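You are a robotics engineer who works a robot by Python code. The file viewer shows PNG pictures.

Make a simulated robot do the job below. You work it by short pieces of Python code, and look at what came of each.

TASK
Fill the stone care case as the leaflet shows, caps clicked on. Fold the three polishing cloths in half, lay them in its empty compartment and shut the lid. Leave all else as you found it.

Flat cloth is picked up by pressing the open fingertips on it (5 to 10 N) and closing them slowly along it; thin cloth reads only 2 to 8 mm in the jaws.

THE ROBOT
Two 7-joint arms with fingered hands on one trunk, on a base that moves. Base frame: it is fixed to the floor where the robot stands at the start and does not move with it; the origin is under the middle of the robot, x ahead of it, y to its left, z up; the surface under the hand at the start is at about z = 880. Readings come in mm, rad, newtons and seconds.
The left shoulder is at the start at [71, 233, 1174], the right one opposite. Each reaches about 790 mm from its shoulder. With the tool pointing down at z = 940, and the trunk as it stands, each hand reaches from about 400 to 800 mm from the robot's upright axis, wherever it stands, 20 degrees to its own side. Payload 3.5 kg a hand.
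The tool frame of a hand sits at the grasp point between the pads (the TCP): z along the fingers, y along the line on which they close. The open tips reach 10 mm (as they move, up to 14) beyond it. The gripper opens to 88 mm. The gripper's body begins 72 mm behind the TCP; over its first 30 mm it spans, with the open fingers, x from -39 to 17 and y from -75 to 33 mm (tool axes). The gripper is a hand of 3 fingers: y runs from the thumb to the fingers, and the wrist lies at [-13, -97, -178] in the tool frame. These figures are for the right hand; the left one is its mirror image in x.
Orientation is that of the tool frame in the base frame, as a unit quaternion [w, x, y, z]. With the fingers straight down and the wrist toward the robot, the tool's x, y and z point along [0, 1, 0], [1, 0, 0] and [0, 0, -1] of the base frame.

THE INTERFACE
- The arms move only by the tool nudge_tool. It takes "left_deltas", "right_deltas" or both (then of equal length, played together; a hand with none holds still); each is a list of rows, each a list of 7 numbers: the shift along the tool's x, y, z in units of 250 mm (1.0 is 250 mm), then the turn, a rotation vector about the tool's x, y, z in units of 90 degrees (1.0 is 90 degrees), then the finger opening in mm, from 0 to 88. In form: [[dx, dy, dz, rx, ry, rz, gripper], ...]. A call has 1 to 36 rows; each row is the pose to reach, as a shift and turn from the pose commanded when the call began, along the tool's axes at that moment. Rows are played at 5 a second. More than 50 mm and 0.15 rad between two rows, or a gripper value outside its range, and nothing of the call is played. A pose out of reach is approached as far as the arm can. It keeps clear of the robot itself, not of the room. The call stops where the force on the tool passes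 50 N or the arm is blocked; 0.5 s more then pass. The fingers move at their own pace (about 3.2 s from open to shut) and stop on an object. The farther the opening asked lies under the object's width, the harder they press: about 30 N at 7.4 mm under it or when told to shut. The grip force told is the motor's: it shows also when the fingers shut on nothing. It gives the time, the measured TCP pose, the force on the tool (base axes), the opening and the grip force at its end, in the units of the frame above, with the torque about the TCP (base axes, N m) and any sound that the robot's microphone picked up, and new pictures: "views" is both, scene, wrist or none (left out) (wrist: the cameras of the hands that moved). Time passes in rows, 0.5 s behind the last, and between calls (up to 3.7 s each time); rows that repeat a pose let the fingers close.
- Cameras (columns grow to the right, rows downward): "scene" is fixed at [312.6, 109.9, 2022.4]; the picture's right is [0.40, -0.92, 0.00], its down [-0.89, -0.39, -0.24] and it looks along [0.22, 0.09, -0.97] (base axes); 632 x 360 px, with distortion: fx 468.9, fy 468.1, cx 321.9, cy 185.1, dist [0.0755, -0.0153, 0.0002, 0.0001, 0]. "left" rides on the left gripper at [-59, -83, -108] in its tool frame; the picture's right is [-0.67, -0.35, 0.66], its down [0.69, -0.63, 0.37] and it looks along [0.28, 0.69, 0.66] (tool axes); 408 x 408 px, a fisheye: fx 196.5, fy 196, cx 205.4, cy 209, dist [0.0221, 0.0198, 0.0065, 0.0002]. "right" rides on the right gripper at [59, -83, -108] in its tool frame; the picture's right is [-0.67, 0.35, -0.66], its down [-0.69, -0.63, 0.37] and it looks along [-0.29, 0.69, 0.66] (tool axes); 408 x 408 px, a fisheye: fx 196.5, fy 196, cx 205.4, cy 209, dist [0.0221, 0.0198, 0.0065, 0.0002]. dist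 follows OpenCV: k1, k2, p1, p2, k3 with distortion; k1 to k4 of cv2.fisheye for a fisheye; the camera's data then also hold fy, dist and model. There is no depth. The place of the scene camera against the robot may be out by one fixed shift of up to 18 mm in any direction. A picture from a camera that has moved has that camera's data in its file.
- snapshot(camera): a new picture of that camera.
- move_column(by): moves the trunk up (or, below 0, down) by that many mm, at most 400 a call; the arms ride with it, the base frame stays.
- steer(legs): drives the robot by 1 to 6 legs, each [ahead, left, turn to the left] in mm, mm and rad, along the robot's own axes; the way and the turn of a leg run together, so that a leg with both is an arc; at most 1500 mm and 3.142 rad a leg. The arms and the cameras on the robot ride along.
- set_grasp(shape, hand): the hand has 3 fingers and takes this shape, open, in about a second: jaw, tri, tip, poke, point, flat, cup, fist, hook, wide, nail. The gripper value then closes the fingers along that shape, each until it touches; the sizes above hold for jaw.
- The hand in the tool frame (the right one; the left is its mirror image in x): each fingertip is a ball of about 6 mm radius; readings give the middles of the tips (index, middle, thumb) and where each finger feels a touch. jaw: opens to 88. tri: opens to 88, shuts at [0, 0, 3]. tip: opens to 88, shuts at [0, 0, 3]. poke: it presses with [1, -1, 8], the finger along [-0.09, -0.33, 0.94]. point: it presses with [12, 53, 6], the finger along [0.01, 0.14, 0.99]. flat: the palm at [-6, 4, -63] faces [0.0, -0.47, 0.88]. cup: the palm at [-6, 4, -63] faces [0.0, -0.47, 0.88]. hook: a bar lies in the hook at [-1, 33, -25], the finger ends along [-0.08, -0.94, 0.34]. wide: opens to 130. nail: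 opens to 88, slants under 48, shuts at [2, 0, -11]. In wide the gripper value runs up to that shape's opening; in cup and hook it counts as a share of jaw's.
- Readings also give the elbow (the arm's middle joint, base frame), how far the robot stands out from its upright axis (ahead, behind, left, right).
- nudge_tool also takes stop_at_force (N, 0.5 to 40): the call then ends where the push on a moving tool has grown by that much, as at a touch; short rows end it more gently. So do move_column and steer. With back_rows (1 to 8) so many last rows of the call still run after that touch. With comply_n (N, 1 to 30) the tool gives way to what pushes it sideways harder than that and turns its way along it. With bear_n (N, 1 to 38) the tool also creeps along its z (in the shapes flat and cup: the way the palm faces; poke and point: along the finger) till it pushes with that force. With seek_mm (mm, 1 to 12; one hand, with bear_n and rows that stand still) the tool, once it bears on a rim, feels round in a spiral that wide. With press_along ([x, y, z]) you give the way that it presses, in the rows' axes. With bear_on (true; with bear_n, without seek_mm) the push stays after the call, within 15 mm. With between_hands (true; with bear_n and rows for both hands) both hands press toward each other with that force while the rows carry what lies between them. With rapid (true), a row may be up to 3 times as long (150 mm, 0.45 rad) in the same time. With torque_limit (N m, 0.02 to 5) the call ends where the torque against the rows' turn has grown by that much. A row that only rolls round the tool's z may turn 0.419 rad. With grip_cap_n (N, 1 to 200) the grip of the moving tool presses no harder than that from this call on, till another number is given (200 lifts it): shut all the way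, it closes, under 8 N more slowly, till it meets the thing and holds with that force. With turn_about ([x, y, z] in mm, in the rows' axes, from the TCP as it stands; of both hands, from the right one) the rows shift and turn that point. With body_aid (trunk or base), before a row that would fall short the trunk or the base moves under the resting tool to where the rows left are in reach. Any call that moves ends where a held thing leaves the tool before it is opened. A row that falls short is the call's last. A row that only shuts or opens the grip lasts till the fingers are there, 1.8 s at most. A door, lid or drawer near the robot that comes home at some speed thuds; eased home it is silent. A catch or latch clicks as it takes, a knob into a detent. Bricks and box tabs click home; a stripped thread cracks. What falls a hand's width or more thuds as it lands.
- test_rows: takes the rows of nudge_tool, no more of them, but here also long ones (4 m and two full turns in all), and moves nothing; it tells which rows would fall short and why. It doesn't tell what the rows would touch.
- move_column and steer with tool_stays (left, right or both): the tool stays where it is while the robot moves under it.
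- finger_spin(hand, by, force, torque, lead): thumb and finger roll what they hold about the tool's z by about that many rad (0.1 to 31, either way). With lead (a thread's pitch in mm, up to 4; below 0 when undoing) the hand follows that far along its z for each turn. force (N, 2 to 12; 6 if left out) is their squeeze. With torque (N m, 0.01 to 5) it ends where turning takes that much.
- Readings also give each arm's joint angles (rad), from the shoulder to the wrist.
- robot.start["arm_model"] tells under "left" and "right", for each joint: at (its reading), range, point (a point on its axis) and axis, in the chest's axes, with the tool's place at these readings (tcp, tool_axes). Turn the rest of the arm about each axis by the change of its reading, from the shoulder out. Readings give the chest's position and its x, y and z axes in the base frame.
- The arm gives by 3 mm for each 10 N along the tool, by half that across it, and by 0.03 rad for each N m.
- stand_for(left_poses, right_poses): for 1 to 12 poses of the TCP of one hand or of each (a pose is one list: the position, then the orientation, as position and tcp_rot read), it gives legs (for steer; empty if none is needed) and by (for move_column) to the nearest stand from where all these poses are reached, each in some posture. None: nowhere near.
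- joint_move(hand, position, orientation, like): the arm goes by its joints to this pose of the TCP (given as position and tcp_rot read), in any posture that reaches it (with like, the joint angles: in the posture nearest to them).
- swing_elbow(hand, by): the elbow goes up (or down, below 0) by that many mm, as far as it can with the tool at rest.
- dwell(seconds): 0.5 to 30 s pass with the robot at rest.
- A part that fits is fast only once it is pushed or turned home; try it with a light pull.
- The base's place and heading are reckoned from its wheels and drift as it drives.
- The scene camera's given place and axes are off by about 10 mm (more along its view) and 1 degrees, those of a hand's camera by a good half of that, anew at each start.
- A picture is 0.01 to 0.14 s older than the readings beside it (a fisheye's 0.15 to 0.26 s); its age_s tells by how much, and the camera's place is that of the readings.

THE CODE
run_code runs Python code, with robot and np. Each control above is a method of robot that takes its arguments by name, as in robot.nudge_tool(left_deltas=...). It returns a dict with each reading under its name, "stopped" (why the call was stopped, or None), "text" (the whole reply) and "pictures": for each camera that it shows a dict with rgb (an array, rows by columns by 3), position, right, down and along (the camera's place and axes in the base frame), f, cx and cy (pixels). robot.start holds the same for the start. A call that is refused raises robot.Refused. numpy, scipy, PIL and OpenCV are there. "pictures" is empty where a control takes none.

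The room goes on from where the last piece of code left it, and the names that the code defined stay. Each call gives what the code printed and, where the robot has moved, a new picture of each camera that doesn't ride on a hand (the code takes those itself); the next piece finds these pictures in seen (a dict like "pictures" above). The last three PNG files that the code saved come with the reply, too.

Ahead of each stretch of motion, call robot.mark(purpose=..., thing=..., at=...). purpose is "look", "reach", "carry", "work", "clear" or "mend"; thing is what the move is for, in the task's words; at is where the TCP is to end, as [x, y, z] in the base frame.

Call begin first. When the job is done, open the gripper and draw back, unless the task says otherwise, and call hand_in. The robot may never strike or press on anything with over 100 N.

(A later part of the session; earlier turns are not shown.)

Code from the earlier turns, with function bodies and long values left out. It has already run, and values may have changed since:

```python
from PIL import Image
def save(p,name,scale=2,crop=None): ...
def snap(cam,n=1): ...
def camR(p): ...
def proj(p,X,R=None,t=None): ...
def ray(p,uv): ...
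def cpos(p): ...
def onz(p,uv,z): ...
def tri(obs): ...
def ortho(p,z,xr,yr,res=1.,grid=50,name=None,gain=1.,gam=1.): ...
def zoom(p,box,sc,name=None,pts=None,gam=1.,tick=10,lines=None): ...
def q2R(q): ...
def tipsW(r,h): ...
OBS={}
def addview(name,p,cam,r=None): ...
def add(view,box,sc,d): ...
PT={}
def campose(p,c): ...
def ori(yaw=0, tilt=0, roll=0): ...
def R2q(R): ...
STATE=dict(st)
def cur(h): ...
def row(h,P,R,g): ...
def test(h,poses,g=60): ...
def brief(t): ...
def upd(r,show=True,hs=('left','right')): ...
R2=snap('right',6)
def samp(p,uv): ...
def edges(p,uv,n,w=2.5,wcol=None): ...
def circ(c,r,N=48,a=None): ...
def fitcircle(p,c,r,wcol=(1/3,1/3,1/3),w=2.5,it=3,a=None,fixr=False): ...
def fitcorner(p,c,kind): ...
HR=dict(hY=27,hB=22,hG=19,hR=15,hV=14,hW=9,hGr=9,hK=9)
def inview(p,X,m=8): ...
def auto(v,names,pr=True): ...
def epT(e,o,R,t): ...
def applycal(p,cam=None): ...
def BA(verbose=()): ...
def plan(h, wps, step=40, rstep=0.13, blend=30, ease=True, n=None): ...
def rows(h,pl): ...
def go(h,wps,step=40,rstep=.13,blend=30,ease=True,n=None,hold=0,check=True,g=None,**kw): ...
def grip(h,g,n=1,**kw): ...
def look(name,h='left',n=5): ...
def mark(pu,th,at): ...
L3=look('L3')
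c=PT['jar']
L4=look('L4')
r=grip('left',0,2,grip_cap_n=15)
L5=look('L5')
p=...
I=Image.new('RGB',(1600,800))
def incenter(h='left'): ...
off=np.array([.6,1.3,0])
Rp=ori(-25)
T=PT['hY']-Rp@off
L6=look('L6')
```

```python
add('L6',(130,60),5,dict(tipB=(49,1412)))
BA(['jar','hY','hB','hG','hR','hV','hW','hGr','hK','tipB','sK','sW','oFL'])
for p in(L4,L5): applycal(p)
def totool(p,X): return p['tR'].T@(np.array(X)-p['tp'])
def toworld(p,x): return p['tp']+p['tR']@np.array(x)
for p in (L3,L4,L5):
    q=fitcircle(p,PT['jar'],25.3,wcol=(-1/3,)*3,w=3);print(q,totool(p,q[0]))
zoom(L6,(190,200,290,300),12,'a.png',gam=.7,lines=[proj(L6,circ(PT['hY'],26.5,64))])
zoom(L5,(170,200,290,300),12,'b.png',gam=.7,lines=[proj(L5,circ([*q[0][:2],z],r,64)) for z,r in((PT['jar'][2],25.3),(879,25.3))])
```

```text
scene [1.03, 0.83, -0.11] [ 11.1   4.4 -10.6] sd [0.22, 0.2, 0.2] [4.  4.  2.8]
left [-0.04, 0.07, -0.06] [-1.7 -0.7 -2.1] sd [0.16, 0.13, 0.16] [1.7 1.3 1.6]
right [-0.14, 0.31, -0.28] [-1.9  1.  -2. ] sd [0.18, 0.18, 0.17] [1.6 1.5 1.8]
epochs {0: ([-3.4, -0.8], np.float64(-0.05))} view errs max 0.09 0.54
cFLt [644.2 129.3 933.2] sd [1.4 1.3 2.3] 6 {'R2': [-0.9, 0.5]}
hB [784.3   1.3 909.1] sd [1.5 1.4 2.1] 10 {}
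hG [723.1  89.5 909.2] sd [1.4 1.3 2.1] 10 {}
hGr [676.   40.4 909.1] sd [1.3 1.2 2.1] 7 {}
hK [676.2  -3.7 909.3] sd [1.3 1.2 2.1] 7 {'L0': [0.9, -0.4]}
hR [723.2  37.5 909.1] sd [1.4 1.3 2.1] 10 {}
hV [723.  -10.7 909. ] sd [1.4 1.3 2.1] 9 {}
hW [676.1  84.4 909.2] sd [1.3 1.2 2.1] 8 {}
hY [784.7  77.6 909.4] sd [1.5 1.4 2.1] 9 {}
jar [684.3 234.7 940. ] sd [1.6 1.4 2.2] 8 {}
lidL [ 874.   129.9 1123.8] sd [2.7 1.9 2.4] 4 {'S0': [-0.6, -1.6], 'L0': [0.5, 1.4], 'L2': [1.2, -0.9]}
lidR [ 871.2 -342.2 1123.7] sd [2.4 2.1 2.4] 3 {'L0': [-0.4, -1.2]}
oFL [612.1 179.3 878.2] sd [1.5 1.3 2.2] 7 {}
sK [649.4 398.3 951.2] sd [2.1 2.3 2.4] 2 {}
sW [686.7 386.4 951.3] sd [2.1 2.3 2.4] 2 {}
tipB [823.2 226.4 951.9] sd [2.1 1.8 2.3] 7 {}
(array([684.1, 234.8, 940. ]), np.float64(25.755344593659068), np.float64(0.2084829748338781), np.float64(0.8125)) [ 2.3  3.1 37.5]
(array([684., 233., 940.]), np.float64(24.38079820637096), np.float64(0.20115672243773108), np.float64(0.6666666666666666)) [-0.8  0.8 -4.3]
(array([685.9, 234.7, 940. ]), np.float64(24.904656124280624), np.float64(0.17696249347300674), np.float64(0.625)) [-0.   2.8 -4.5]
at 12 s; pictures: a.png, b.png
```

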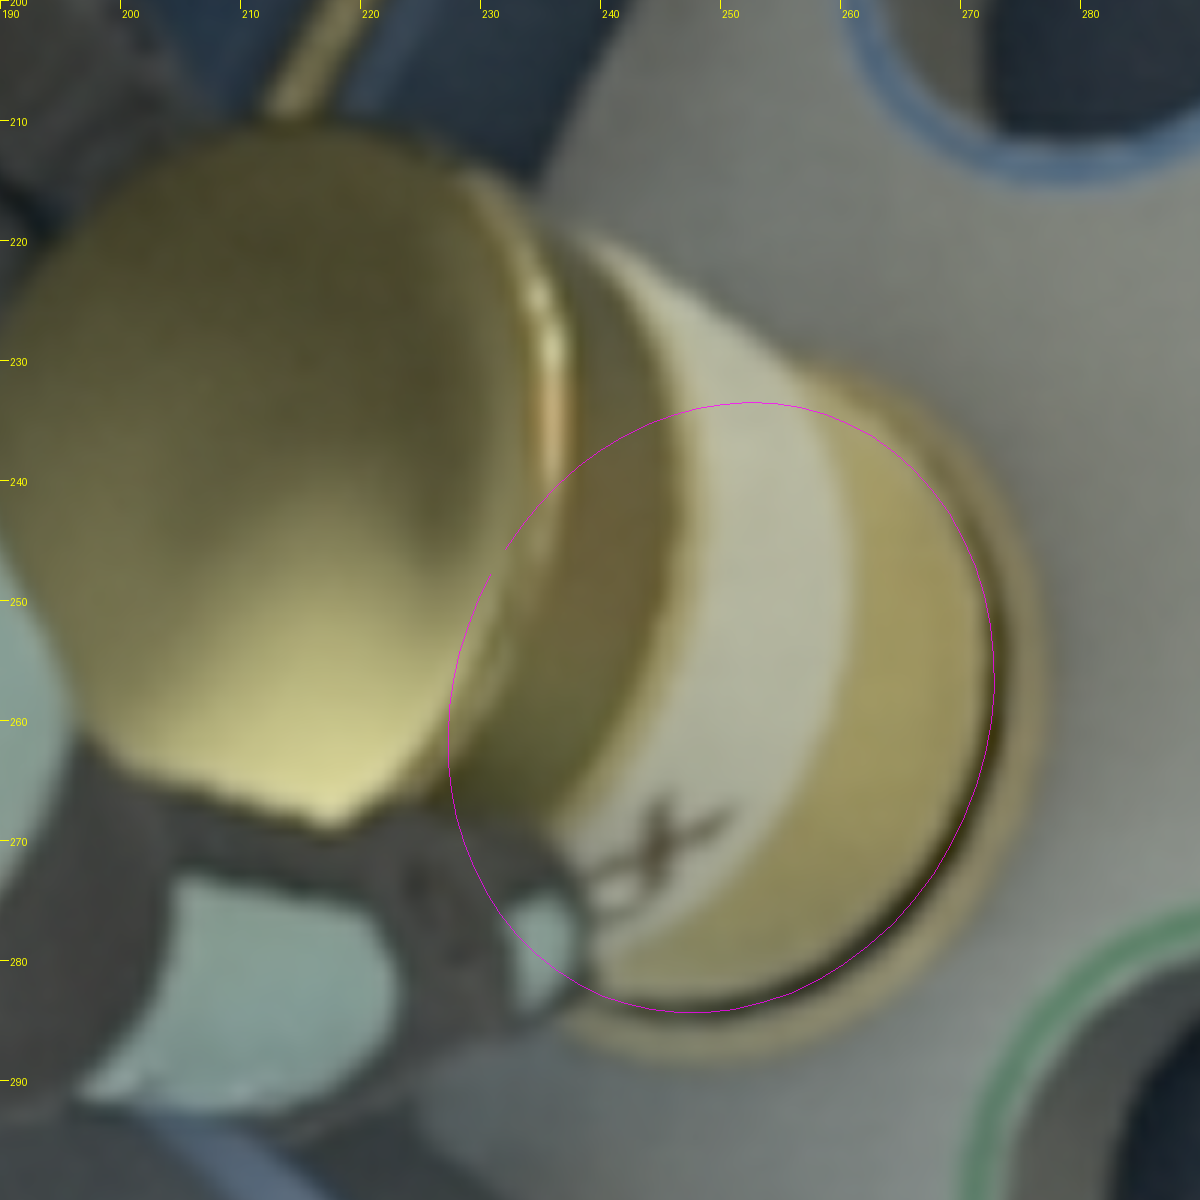

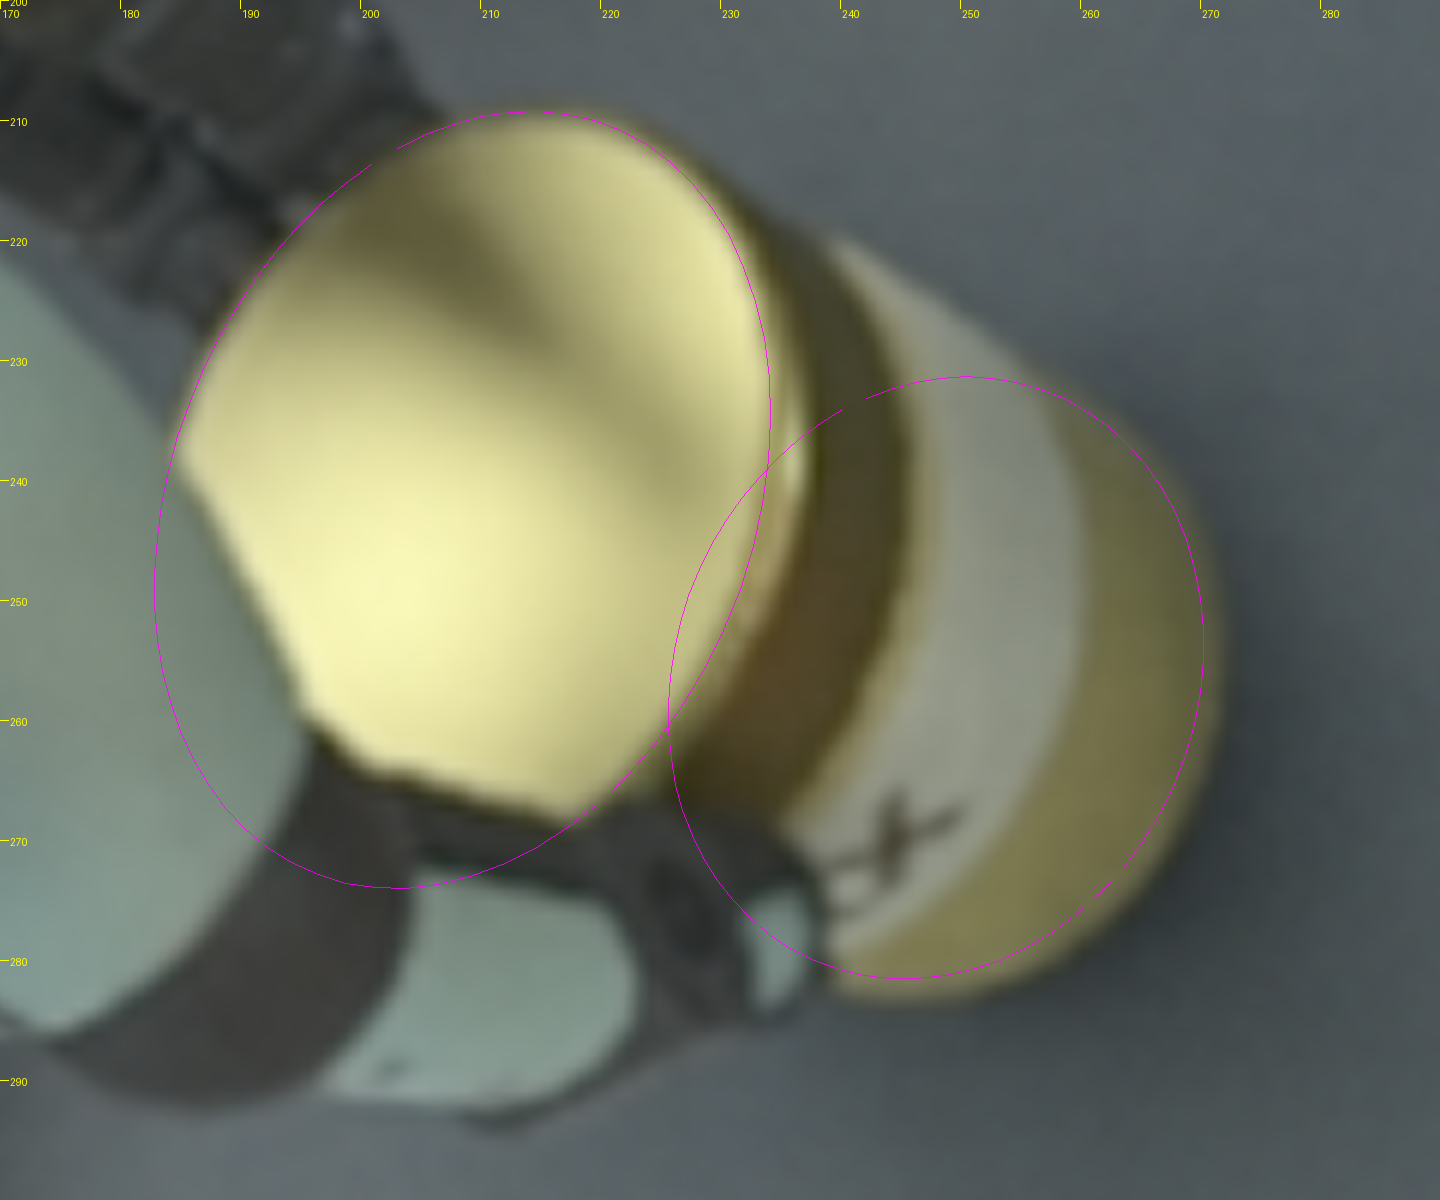

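```python
def neararc(p,c,half=75,N=40):
    d=cpos(p)-np.array(c);a0=np.arctan2(d[1],d[0]);return a0+np.radians(np.linspace(-half,half,N))
for zb in (876,877.5,879):
    c=[685,234.7,zb];q=fitcircle(L5,c,25.5,wcol=(-.5,-.5,.3),a=neararc(L5,c,70));print(zb,q,totool(L5,q[0]))
c=PT['hY'];print(fitcircle(L6,c,30.3,wcol=(-.5,-.5,1),a=neararc(L6,c,70),w=1.5))
for n in('hB','hG','hR','hV','hW'): print(n,fitcircle(L6,PT[n],HR[n]),PT[n])
c=toworld(L6,[0,2,57.5]);q=fitcircle(L6,c,25.5,wcol=(-.4,-.4,-.2),a=neararc(L6,c,55),w=1.5,fixr=True);print(q,totool(L6,q[0]))
```

```text
876 (array([686.2, 235.5, 876. ]), np.float64(26.40135845936036), np.float64(0.08226708107984758), np.float64(1.0)) [ 0.6  3.2 59.5]
877.5 (array([685.6, 234.8, 877.5]), np.float64(26.173964753244473), np.float64(0.08530013564380706), np.float64(1.0)) [ 0.1  2.4 58. ]
879 (array([685. , 234.1, 879. ]), np.float64(25.934604404830086), np.float64(0.07960887442530817), np.float64(1.0)) [-0.4  1.7 56.5]
(array([784.3,  77.4, 909.4]), np.float64(30.692538701203713), np.float64(0.05609977958630835), np.float64(1.0))
hB (array([784.3,   1.4, 909.1]), np.float64(21.608817829791334), np.float64(0.07093845778767362), np.float64(1.0)) [784.3   1.3 909.1]
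hG (array([723.1,  89.4, 909.2]), np.float64(18.778575645908237), np.float64(0.07306805581267359), np.float64(1.0)) [723.1  89.5 909.2]
hR (array([723.2,  37.4, 909.1]), np.float64(15.75213011172073), np.float64(0.06147399433753277), np.float64(1.0)) [723.2  37.5 909.1]
hV (array([723.2, -10.6, 909. ]), np.float64(13.64249552919704), np.float64(0.056636665014675236), np.float64(1.0)) [723.  -10.7 909. ]
hW (array([676.1,  84.5, 909.2]), np.float64(9.295350174304929), np.float64(0.08734773125770234), np.float64(1.0)) [676.1  84.4 909.2]
(array([782.2,  76.3, 915.7]), 25.5, np.float64(0.06562834361234901), np.float64(1.0)) [-0.7  0.2 57.5]
at 12 s; pictures: none, as the robot has not moved
```

```python
r=go('left',[([783.9,78.1,969],Rp),([783.9,78.1,935],Rp)],step=6,blend=0,ease=False,stop_at_force=6)
L7=look('L7');zoom(L7,(150,160,330,340),6,'a.png',gam=.7)
```

```text
t 14.0 stopped stopped in row 7 (left hand): the force on the tool changed by as much as was asked; the commanded pose now lies on the row's line, as far along as the tool got
left [784.2, 78.6, 944.6] [0.001, 0.843, 0.537, -0.001] F [0.3, -0.6, 1.7] gap 43.5 grip 15.3 elb [510.0, 341.0, 1061.0]
  | left_touch: [[-3.5, 25.6, 3.9], [8.0, 25.1, 3.9], [-2.2, -25.0, 3.7]]
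  | left joints allow a turn about the tool's z of: [0.873, -1.222]
  | stopped in row 7 (left hand): the force on the tool changed by as much as was asked; the commanded pose now lies on the row's line, as far along as the tool got
at 14 s; pictures: scene, a.png
```

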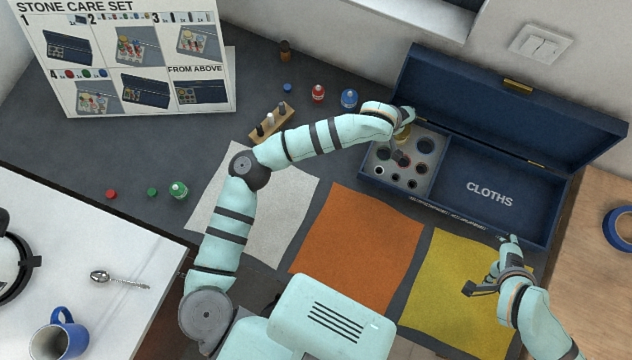

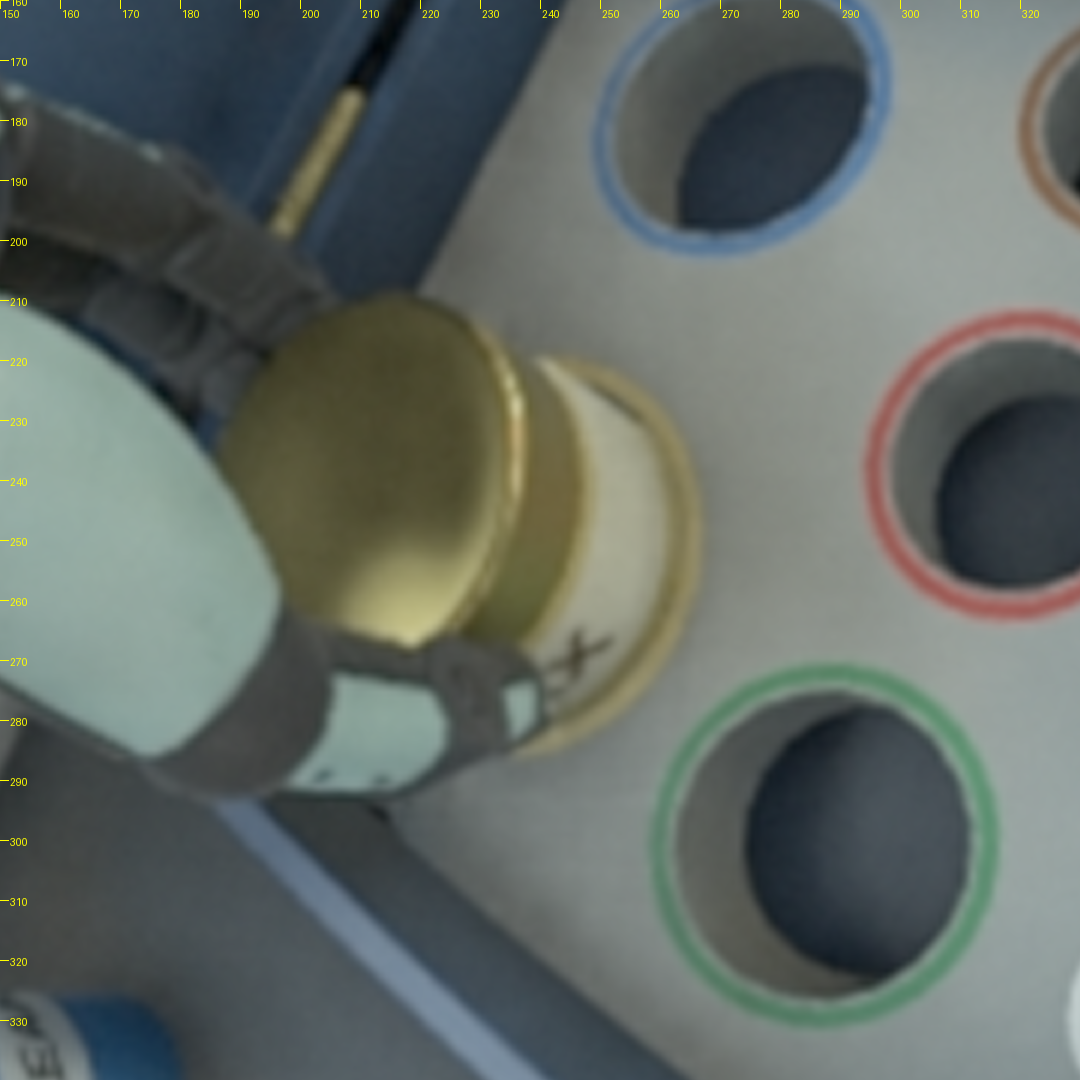

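```python
auto('L7',['hB','hG','hR','hV','hW','hGr'])
for p in (L6,L7):
  for n in('hB','hG','hR'):
    c=PT[n].copy();a=neararc(p,c,45)+np.pi
    q0=fitcircle(p,c,HR[n]);c=q0[0]
    best=[]
    for z in np.arange(880,896,.5):
        uv=proj(p,circ([c[0],c[1],z],HR[n],a=a));uv2=proj(p,circ([c[0],c[1],z],HR[n]-.7,a=a));uv3=proj(p,circ([c[0],c[1],z],HR[n]+.7,a=a))
        best.append(((samp(p,uv3)-samp(p,uv2)).mean(),z))
    print(n,max(best))
```

```text
L7 hB:[ 0.4 -0.6] r21.7 e0.08 hG:[ 0.2 -0.3] r19.0 e0.08 hR:[ 0.2 -0.6] r15.9 e0.05 hV:[ 0.3 -0.6] r13.8 e0.09 hW:[-0.1 -0.2] r9.4 e0.08 hGr:[-0.  -0.5] r9.0 e0.08
hB (np.float32(9.460366), np.float64(886.5))
hG (np.float32(22.30181), np.float64(886.0))
hR (np.float32(21.162962), np.float64(887.0))
hB (np.float32(10.81413), np.float64(886.5))
hG (np.float32(26.789095), np.float64(886.0))
hR (np.float32(21.920422), np.float64(886.5))
at 14 s; pictures: none, as the robot has not moved
```

```python
mark('clear','yellow jar',[784,79,990])
grip('left',60)
mark('reach','blue bottle',[823,226,925])
go('left',[([784,79,1005],Rp,60),([818,220,1010],ori(10),62),([822.5,226,972],ori(12),62)],blend=35)
L8=look('L8')
def revol(p,c,prof): return [proj(p,circ([c[0],c[1],z],r,49,a=np.linspace(0,2*np.pi,49))) for z,r in prof]
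def around(p,X,half,sc,**k):
    u=proj(p,X)[0];return zoom(p,(int(u[0]-half),int(u[1]-half),int(u[0]-half)+2*half,int(u[1]-half)+2*half),sc,**k)
def tile(ims,name,cols=2):
    w=max(i.width for i in ims);h=max(i.height for i in ims);I=Image.new('RGB',(w*cols,h*((len(ims)+cols-1)//cols)))
    for k,i in enumerate(ims): I.paste(i,(w*(k%cols),h*(k//cols)))
    I.save(name)
prof=[(877.5,20.7),(927,20.7),(935,7),(952,2.5)];c=PT['tipB']
tile([around(p,[c[0],c[1],915],40,10,gam=.7,lines=revol(p,c,prof)) for p in(L8,L6,L3,R2)],'a.png')
zoom(L8,(60,0,408,408),3.5,'b.png',gam=.7,tick=20,pts=proj(L8,np.array(list(PT.values()))))
```

```text
t 15.1 stopped None
left [784.1, 78.5, 944.1] [0.001, 0.843, 0.537, -0.001] F [-0.6, -0.5, 0.5] gap 61.7 grip 0.0 elb [510.0, 341.0, 1061.0]
  | left_mean force: [-0.2, -0.53, 1.3]
  | right_mean force: [-0.78, -1.93, 0.24]
  | left joints allow a turn about the tool's z of: [0.873, -1.222]
  tips [[-5.1, 35.7, 3.9], [9.3, 36.6, 3.8], [-1.3, -36.7, 3.0]]
t 17.5 stopped None
left [822.2, 226.1, 972.2] [-0.002, 0.629, 0.777, -0.001] F [-1.0, -0.2, 0.5] gap 63.6 grip 0.0 elb [496.0, 387.0, 1088.0]
  | left joints allow a turn about the tool's z of: [1.222, -0.873]
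at 18 s; pictures: scene, a.png, b.png
```

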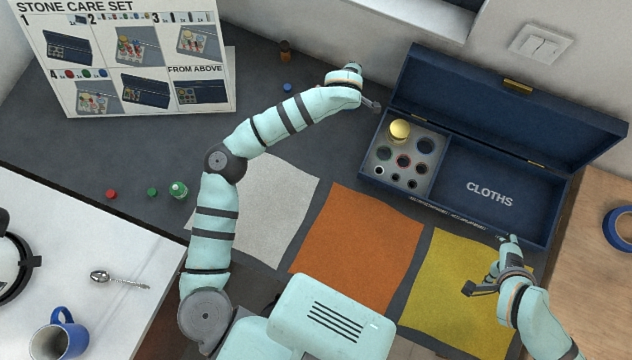

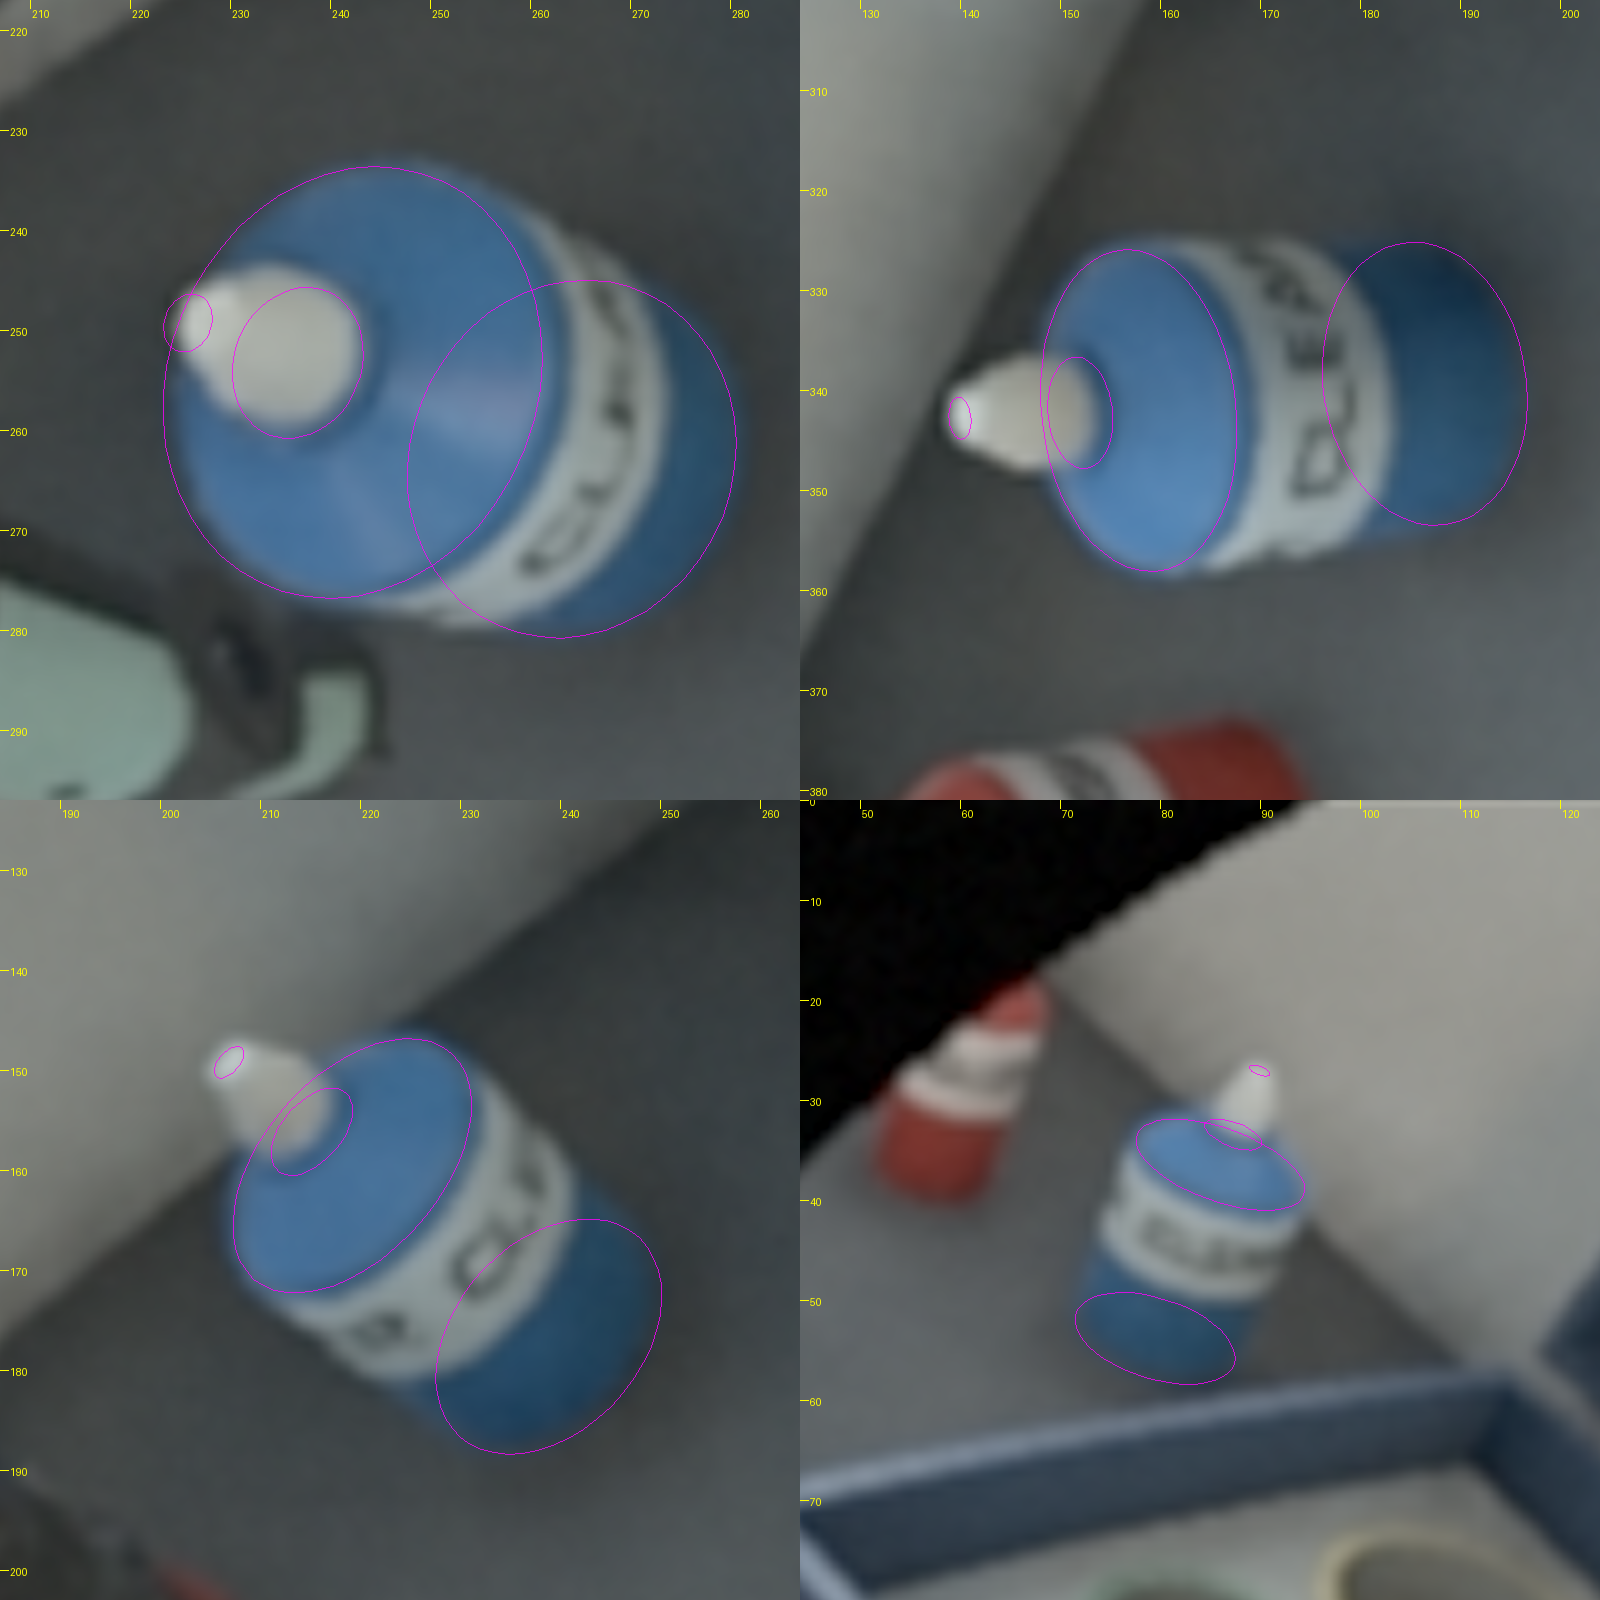

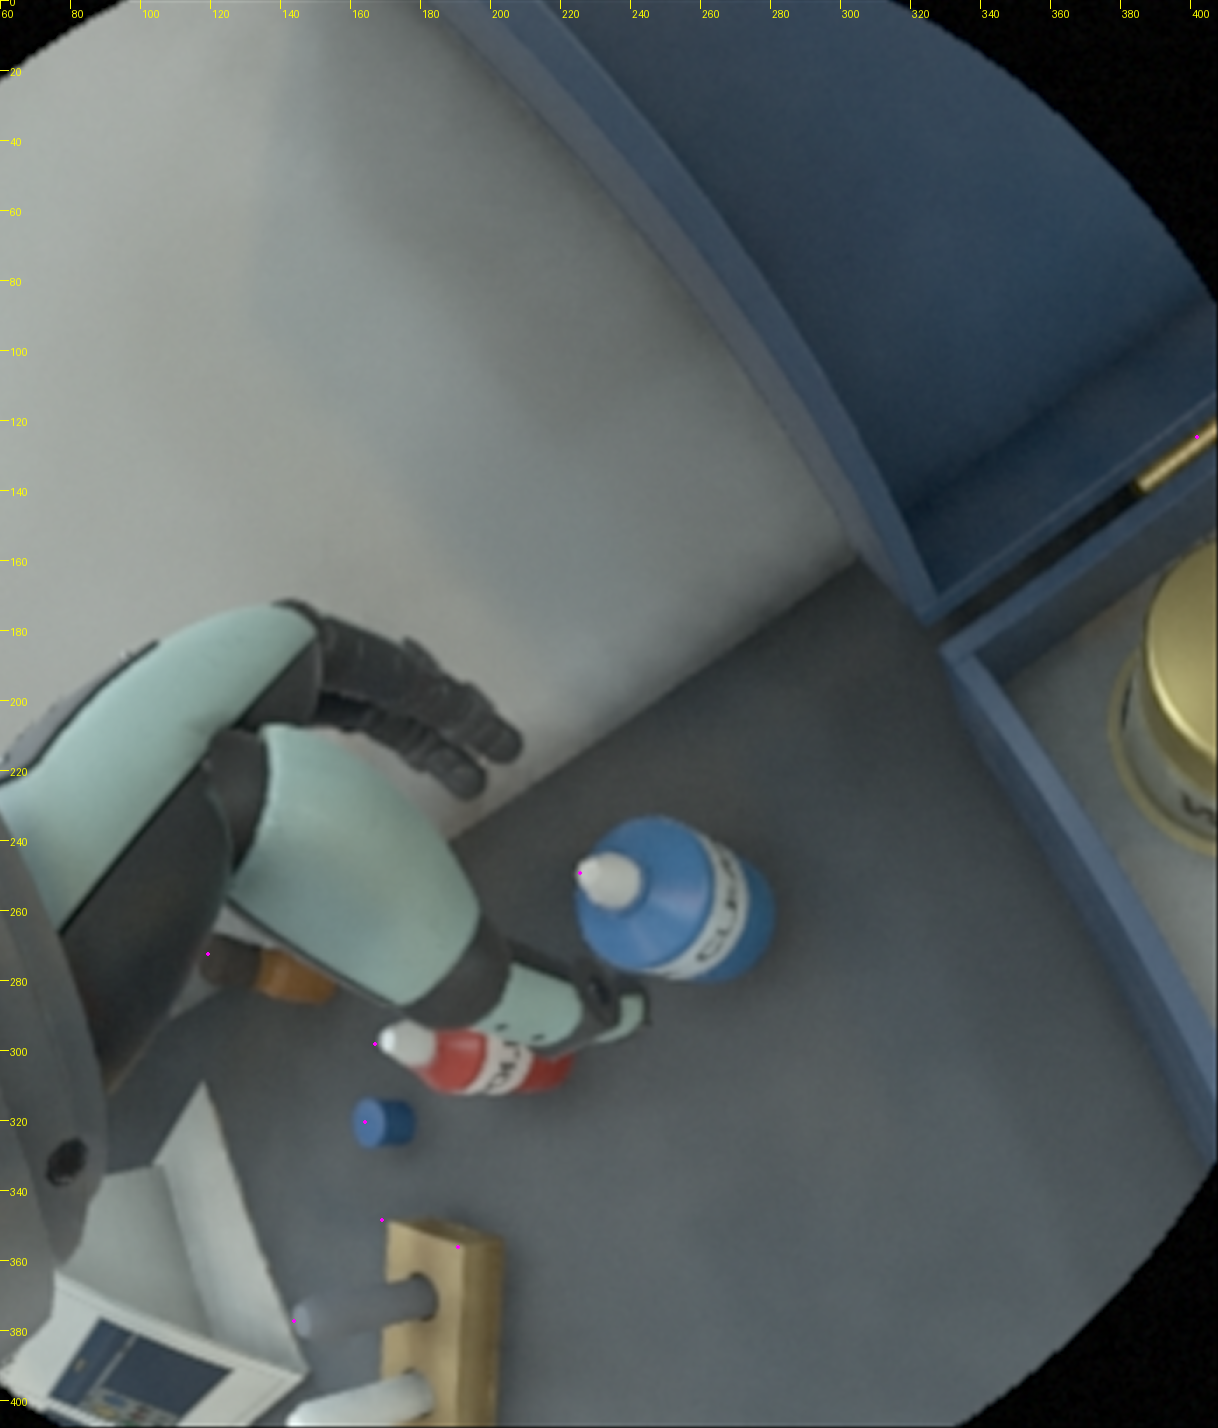

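```python
add('L8',(60,0),3.5,dict(tipR=(386,1041),capB=(369,1122),sGr=(301,1318),blk4=(386,1221),blk1=(463,1241),vial=(213,957)))
OBS[('L8','tipB')]=np.array([226.6,248.4])
BA(['tipB','tipR','capB','vial','sGr','hB'])
c=PT['tipB'];Rg=ori(12);T=c-Rg@np.array([.3,.8,0])
go('left',[([T[0],T[1],922.5],Rg,58)],step=25)
grip('left',0,2,grip_cap_n=15);L9=look('L9');print(incenter())
def inhand(p,r,zb,wcol,half=65,w=2.5,o=(0,1)):
    c=toworld(p,[o[0],o[1],zb]);q=fitcircle(p,c,r,wcol=wcol,a=neararc(p,c,half),w=w,fixr=True);return totool(p,q[0]),q[2],q[3]
zb=STATE['left_position'][2]-877.5
print(zb,inhand(L9,20.9,zb,(1,0,-1)))
around(L9,[c[0],c[1],910],50,10,name='a.png',gam=.7,lines=revol(L9,c,prof))
```

```text
scene [1.02, 0.88, -0.05] [ 10.5   3.8 -10.6] sd [0.2, 0.2, 0.18] [3.9 3.8 2.5]
left [0.03, 0.09, -0.01] [-1.8 -0.8 -1.8] sd [0.15, 0.12, 0.14] [1.6 1.2 1.5]
right [-0.2, 0.35, -0.26] [-1.9  0.9 -2. ] sd [0.17, 0.17, 0.16] [1.6 1.5 1.7]
epochs {0: ([-3.4, -0.7], np.float64(-0.05))} view errs max 0.09 0.6
blk1 [743.3 344.4 897.7] sd [1.7 1.6 2.3] 5 {'R0': [-0.1, 0.9], 'L2': [-0.3, -0.9]}
cFLt [644.7 129.1 933. ] sd [1.2 1.1 2.3] 6 {'R2': [-0.9, 0.5]}
capB [798.5 392.3 892.5] sd [1.9 2.  2.6] 5 {}
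hB [784.7   0.8 909. ] sd [1.2 1.2 2.1] 11 {}
hK [676.5  -4.1 909.1] sd [1.1 1.1 2.1] 7 {'L0': [0.9, -0.4]}
lidL [ 874.4  129.5 1123.7] sd [2.5 1.8 2.3] 4 {'S0': [-0.5, -1.6], 'L0': [0.5, 1.4], 'L2': [1.2, -0.9]}
lidR [ 871.2 -342.8 1123.6] sd [2.3 1.9 2.3] 3 {'L0': [-0.4, -1.2]}
sGr [725.9 370.7 950.2] sd [1.7 1.9 2.3] 3 {}
tipB [824.3 226.3 951.5] sd [1.5 1.5 2.3] 8 {}
tipR [806.2 305.7 951.5] sd [1.7 2.  2.6] 4 {}
vial [883. 436. 941.] sd [2.3 2.7 2.7] 3 {}
t 18.7 stopped None
left [824.3, 226.3, 922.6] [-0.001, 0.63, 0.777, 0.003] F [0.1, -1.0, 0.8] gap 59.4 grip 0.0 elb [497.0, 394.0, 1067.0]
  | left joints allow a turn about the tool's z of: [1.222, -0.873]
t 21.0 stopped None
left [823.7, 225.7, 922.7] [-0.001, 0.63, 0.777, 0.003] F [0.1, -1.0, 1.1] gap 32.8 grip 15.3 elb [497.0, 394.0, 1067.0]
  | left_mean force: [0.12, -1.02, 0.91]
  | left_touch: [[-5.6, 16.8, 3.3], [7.4, 17.1, 3.2], [0.0, -22.2, 2.8]]
  | right_mean force: [-0.97, -1.43, -0.54]
  | left joints allow a turn about the tool's z of: [1.396, -0.873]
  tips [[-5.9, 22.0, 3.3], [9.0, 20.2, 2.8], [-0.3, -26.2, 2.1]]
(array([-1.2, -1.9]), np.float64(24.335320191235766))
45.200000000000045 (array([ 0.3, -0.2, 45.2]), np.float64(0.10868758667897896), np.float64(1.0))
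at 21 s; pictures: scene, a.png
```

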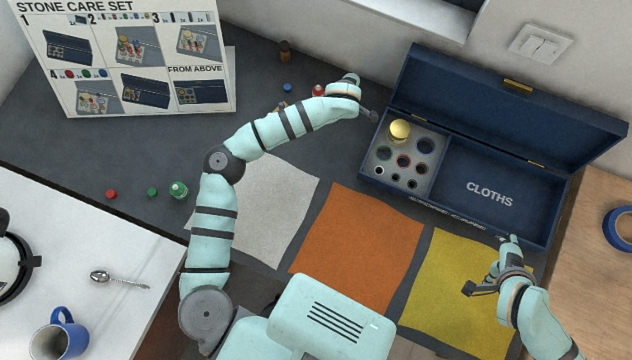

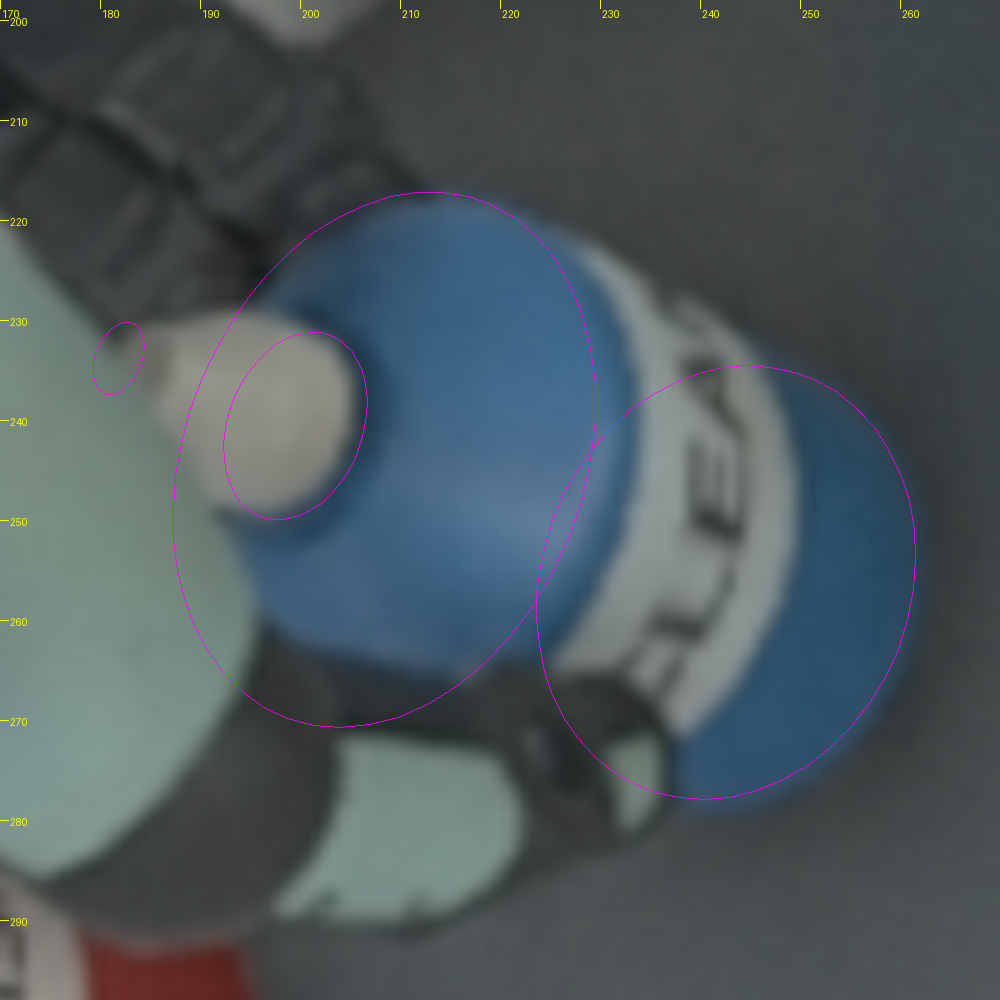

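```python
Rp=ori(-25);T=PT['hB']-Rp@np.array([0,-.8,0])
mark('carry','blue bottle',[T[0],T[1],932])
go('left',[([818,222,1012],Rg),([780,120,1016],ori(-5)),([T[0]-2,T[1]+3,1012],Rp),([T[0],T[1],961],Rp)],blend=35)
L10=look('L10');print(incenter())
auto('L10',['hG','hR','hV','hW','hGr','hK'])
o=inhand(L10,20.9,zb,(1,0,-1),half=55,w=2);print(o,toworld(L10,o[0]))
around(L10,PT['hB'],60,9,name='a.png',gam=.7,lines=[proj(L10,circ(PT['hB'],21.7,64)),proj(L10,circ(toworld(L10,o[0]),20.9,64))])
```

```text
t 23.9 stopped None
left [785.6, 0.3, 961.9] [0.001, 0.842, 0.54, 0.0] F [-0.7, -0.9, -0.1] gap 33.0 grip 15.0 elb [508.9, 261.0, 1078.0]
  | left_touch: [[-3.7, 18.1, 2.9], [8.2, 16.7, 3.2], [-1.0, -23.3, 3.3]]
  | left joints allow a turn about the tool's z of: [0.698, -0.698]
(array([-1.7, -1.5]), np.float64(24.195719950843174))
L10 hG:[0.5 1. ] r18.9 e0.06 hR:[0.5 0.8] r15.9 e0.07 hV:[0.8 0.7] r13.8 e0.09 hGr:[0.4 0.9] r8.9 e0.05 hK:[0.3 0.7] r12.3 e0.05
(array([-0.6, -0.8, 45.2]), np.float64(0.2216212977234634), np.float64(1.0)) [784.7   0.  916.7]
at 24 s; pictures: scene, a.png
```

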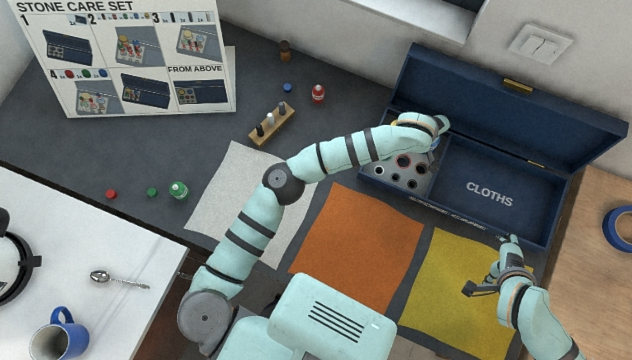

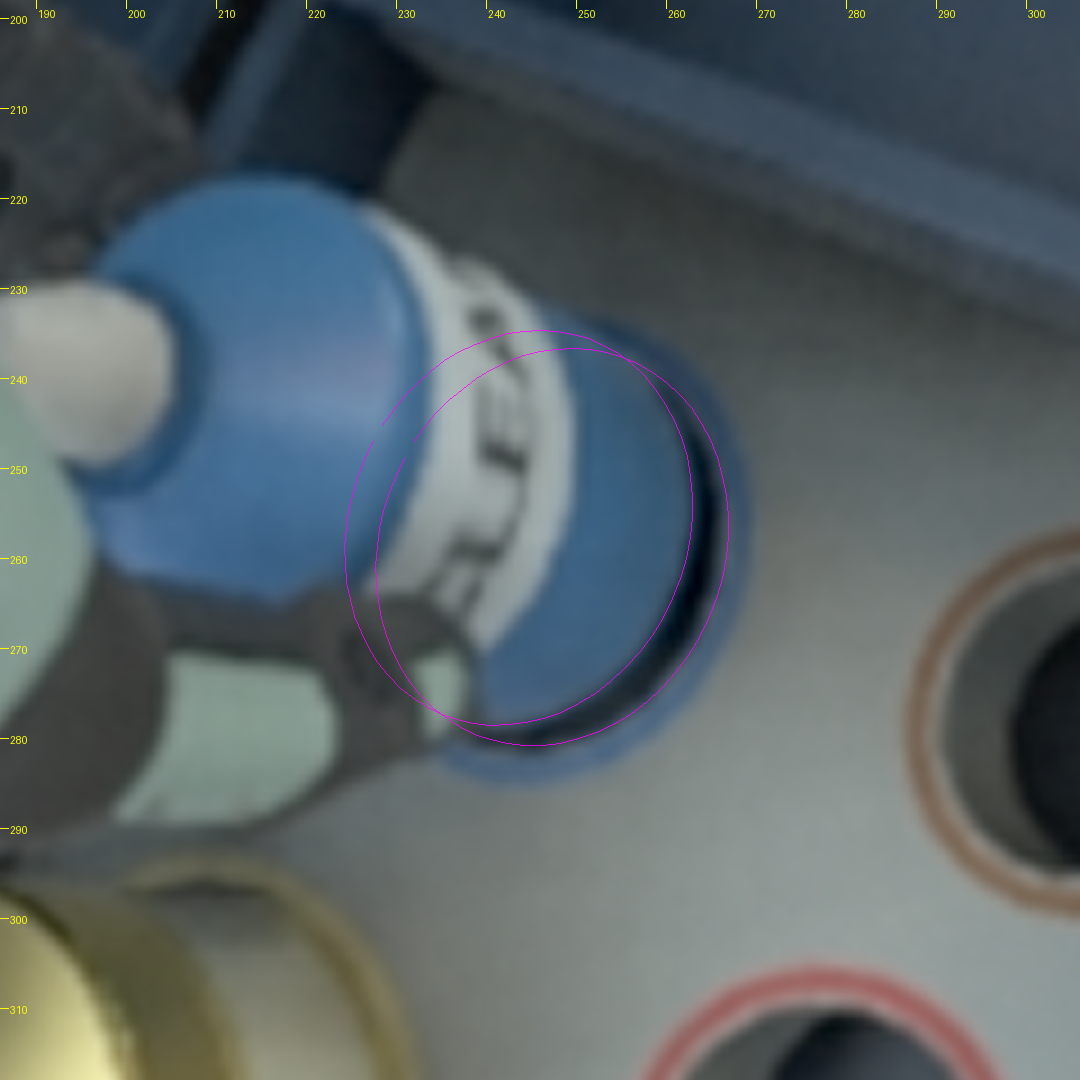

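```python
def insert(dx,dy,zend,drop=3,f=6,step=6):
    p,R=cur('left');x,y=p[0]+dx,p[1]+dy
    return go('left',[([x,y,p[2]-drop],Rp),([x,y,zend],Rp)],step=step,blend=0,ease=False,stop_at_force=f)
r=insert(.4,1.2,928)
print('bottom z',STATE['left_position'][2]-zb)
L11=look('L11');around(L11,PT['hB'],70,7,name='a.png',gam=.7)
```

```text
t 26.1 stopped stopped in row 6 (left hand): the force on the tool changed by as much as was asked; the commanded pose now lies on the row's line, as far along as the tool got
left [785.7, 1.6, 931.2] [0.0, 0.844, 0.537, 0.0] F [0.2, -2.1, 3.3] gap 32.3 grip 15.0 elb [512.0, 268.0, 1060.0]
  | left_touch: [[-4.2, 18.5, 2.9], [7.0, 16.9, 2.8], [0.1, -22.1, 2.0]]
  | left joints allow a turn about the tool's z of: [0.698, -0.873]
  | stopped in row 6 (left hand): the force on the tool changed by as much as was asked; the commanded pose now lies on the row's line, as far along as the tool got
bottom z 886.0
at 26 s; pictures: scene, a.png
```

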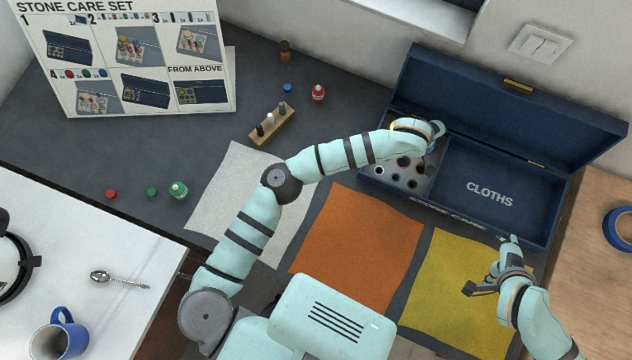

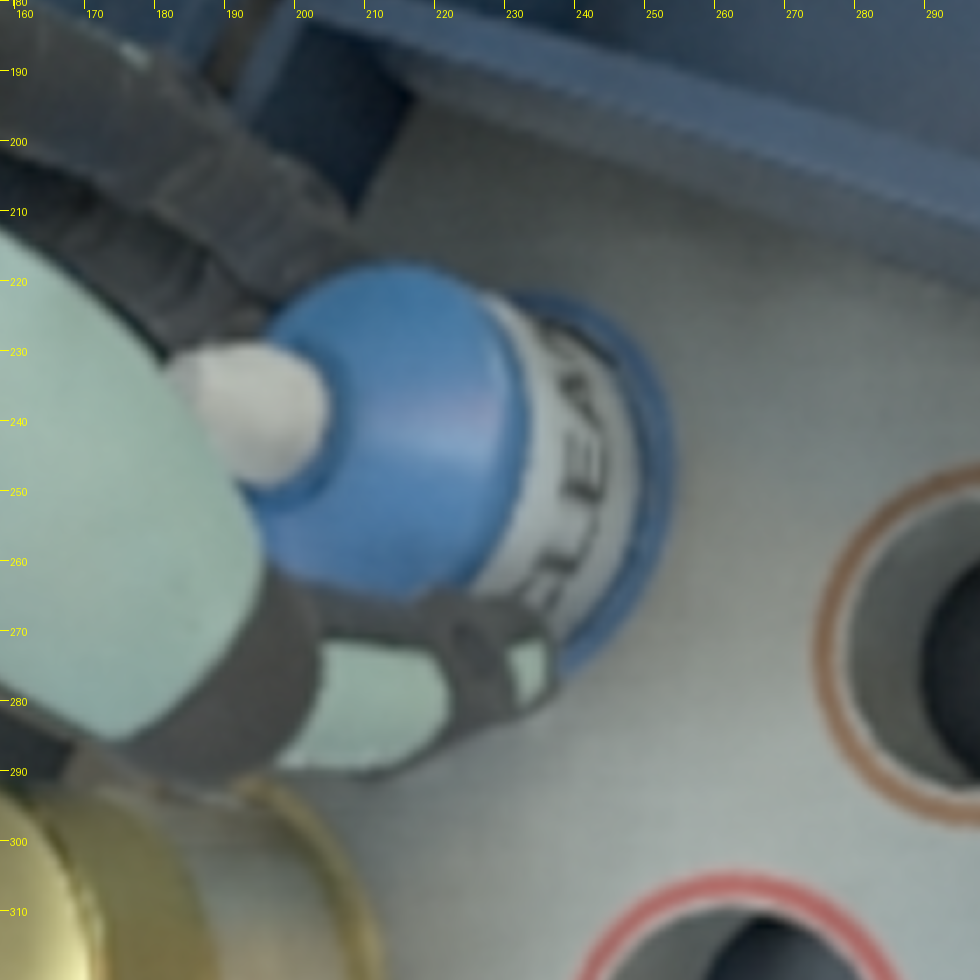

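```python
mark('clear','blue bottle',[785,2,990])
grip('left',48)
c=PT['tipR'];Rg=ori(15)
mark('reach','red bottle',[c[0],c[1],922])
go('left',[([785.5,1.6,1000],Rp,48),([778,130,1012],ori(-8),49),([c[0]-3,c[1]-6,1005],Rg,50),([c[0],c[1],972],Rg,50)],blend=35)
L12=look('L12')
profR=[(877.5,15),(924,15),(935,7),(951.5,2.5)]
tile([around(p,[c[0],c[1],915],40,10,gam=.7,lines=revol(p,c,profR)) for p in(L12,L6)],'a.png')
zoom(L12,(60,100,360,408),4,'b.png',gam=.7,tick=20,pts=proj(L12,np.array(list(PT.values()))))
```

```text
t 27.6 stopped None
left [783.0, 2.0, 930.8] [0.001, 0.844, 0.537, 0.0] F [-10.4, 0.8, 0.6] gap 47.0 grip 0.0 elb [512.0, 269.0, 1059.0]
  | left_mean force: [-3.86, -0.97, 1.98]
  | left_touch: [-, [10.7, 42.6, -7.5], -]
  | right_mean force: [-1.89, -1.64, 0.22]
  | left joints allow a turn about the tool's z of: [0.698, -0.873]
  tips [[-4.7, 29.6, 2.7], [9.1, 26.5, 3.2], [-0.3, -30.5, 2.3]]
t 30.7 stopped None
left [809.4, 306.2, 972.1] [-0.004, 0.612, 0.791, 0.0] F [-1.2, -0.4, -0.3] gap 49.4 grip 0.1 elb [473.0, 443.0, 1084.0]
  | left joints allow a turn about the tool's z of: [1.396, -1.047]
at 31 s; pictures: scene, a.png, b.png
```

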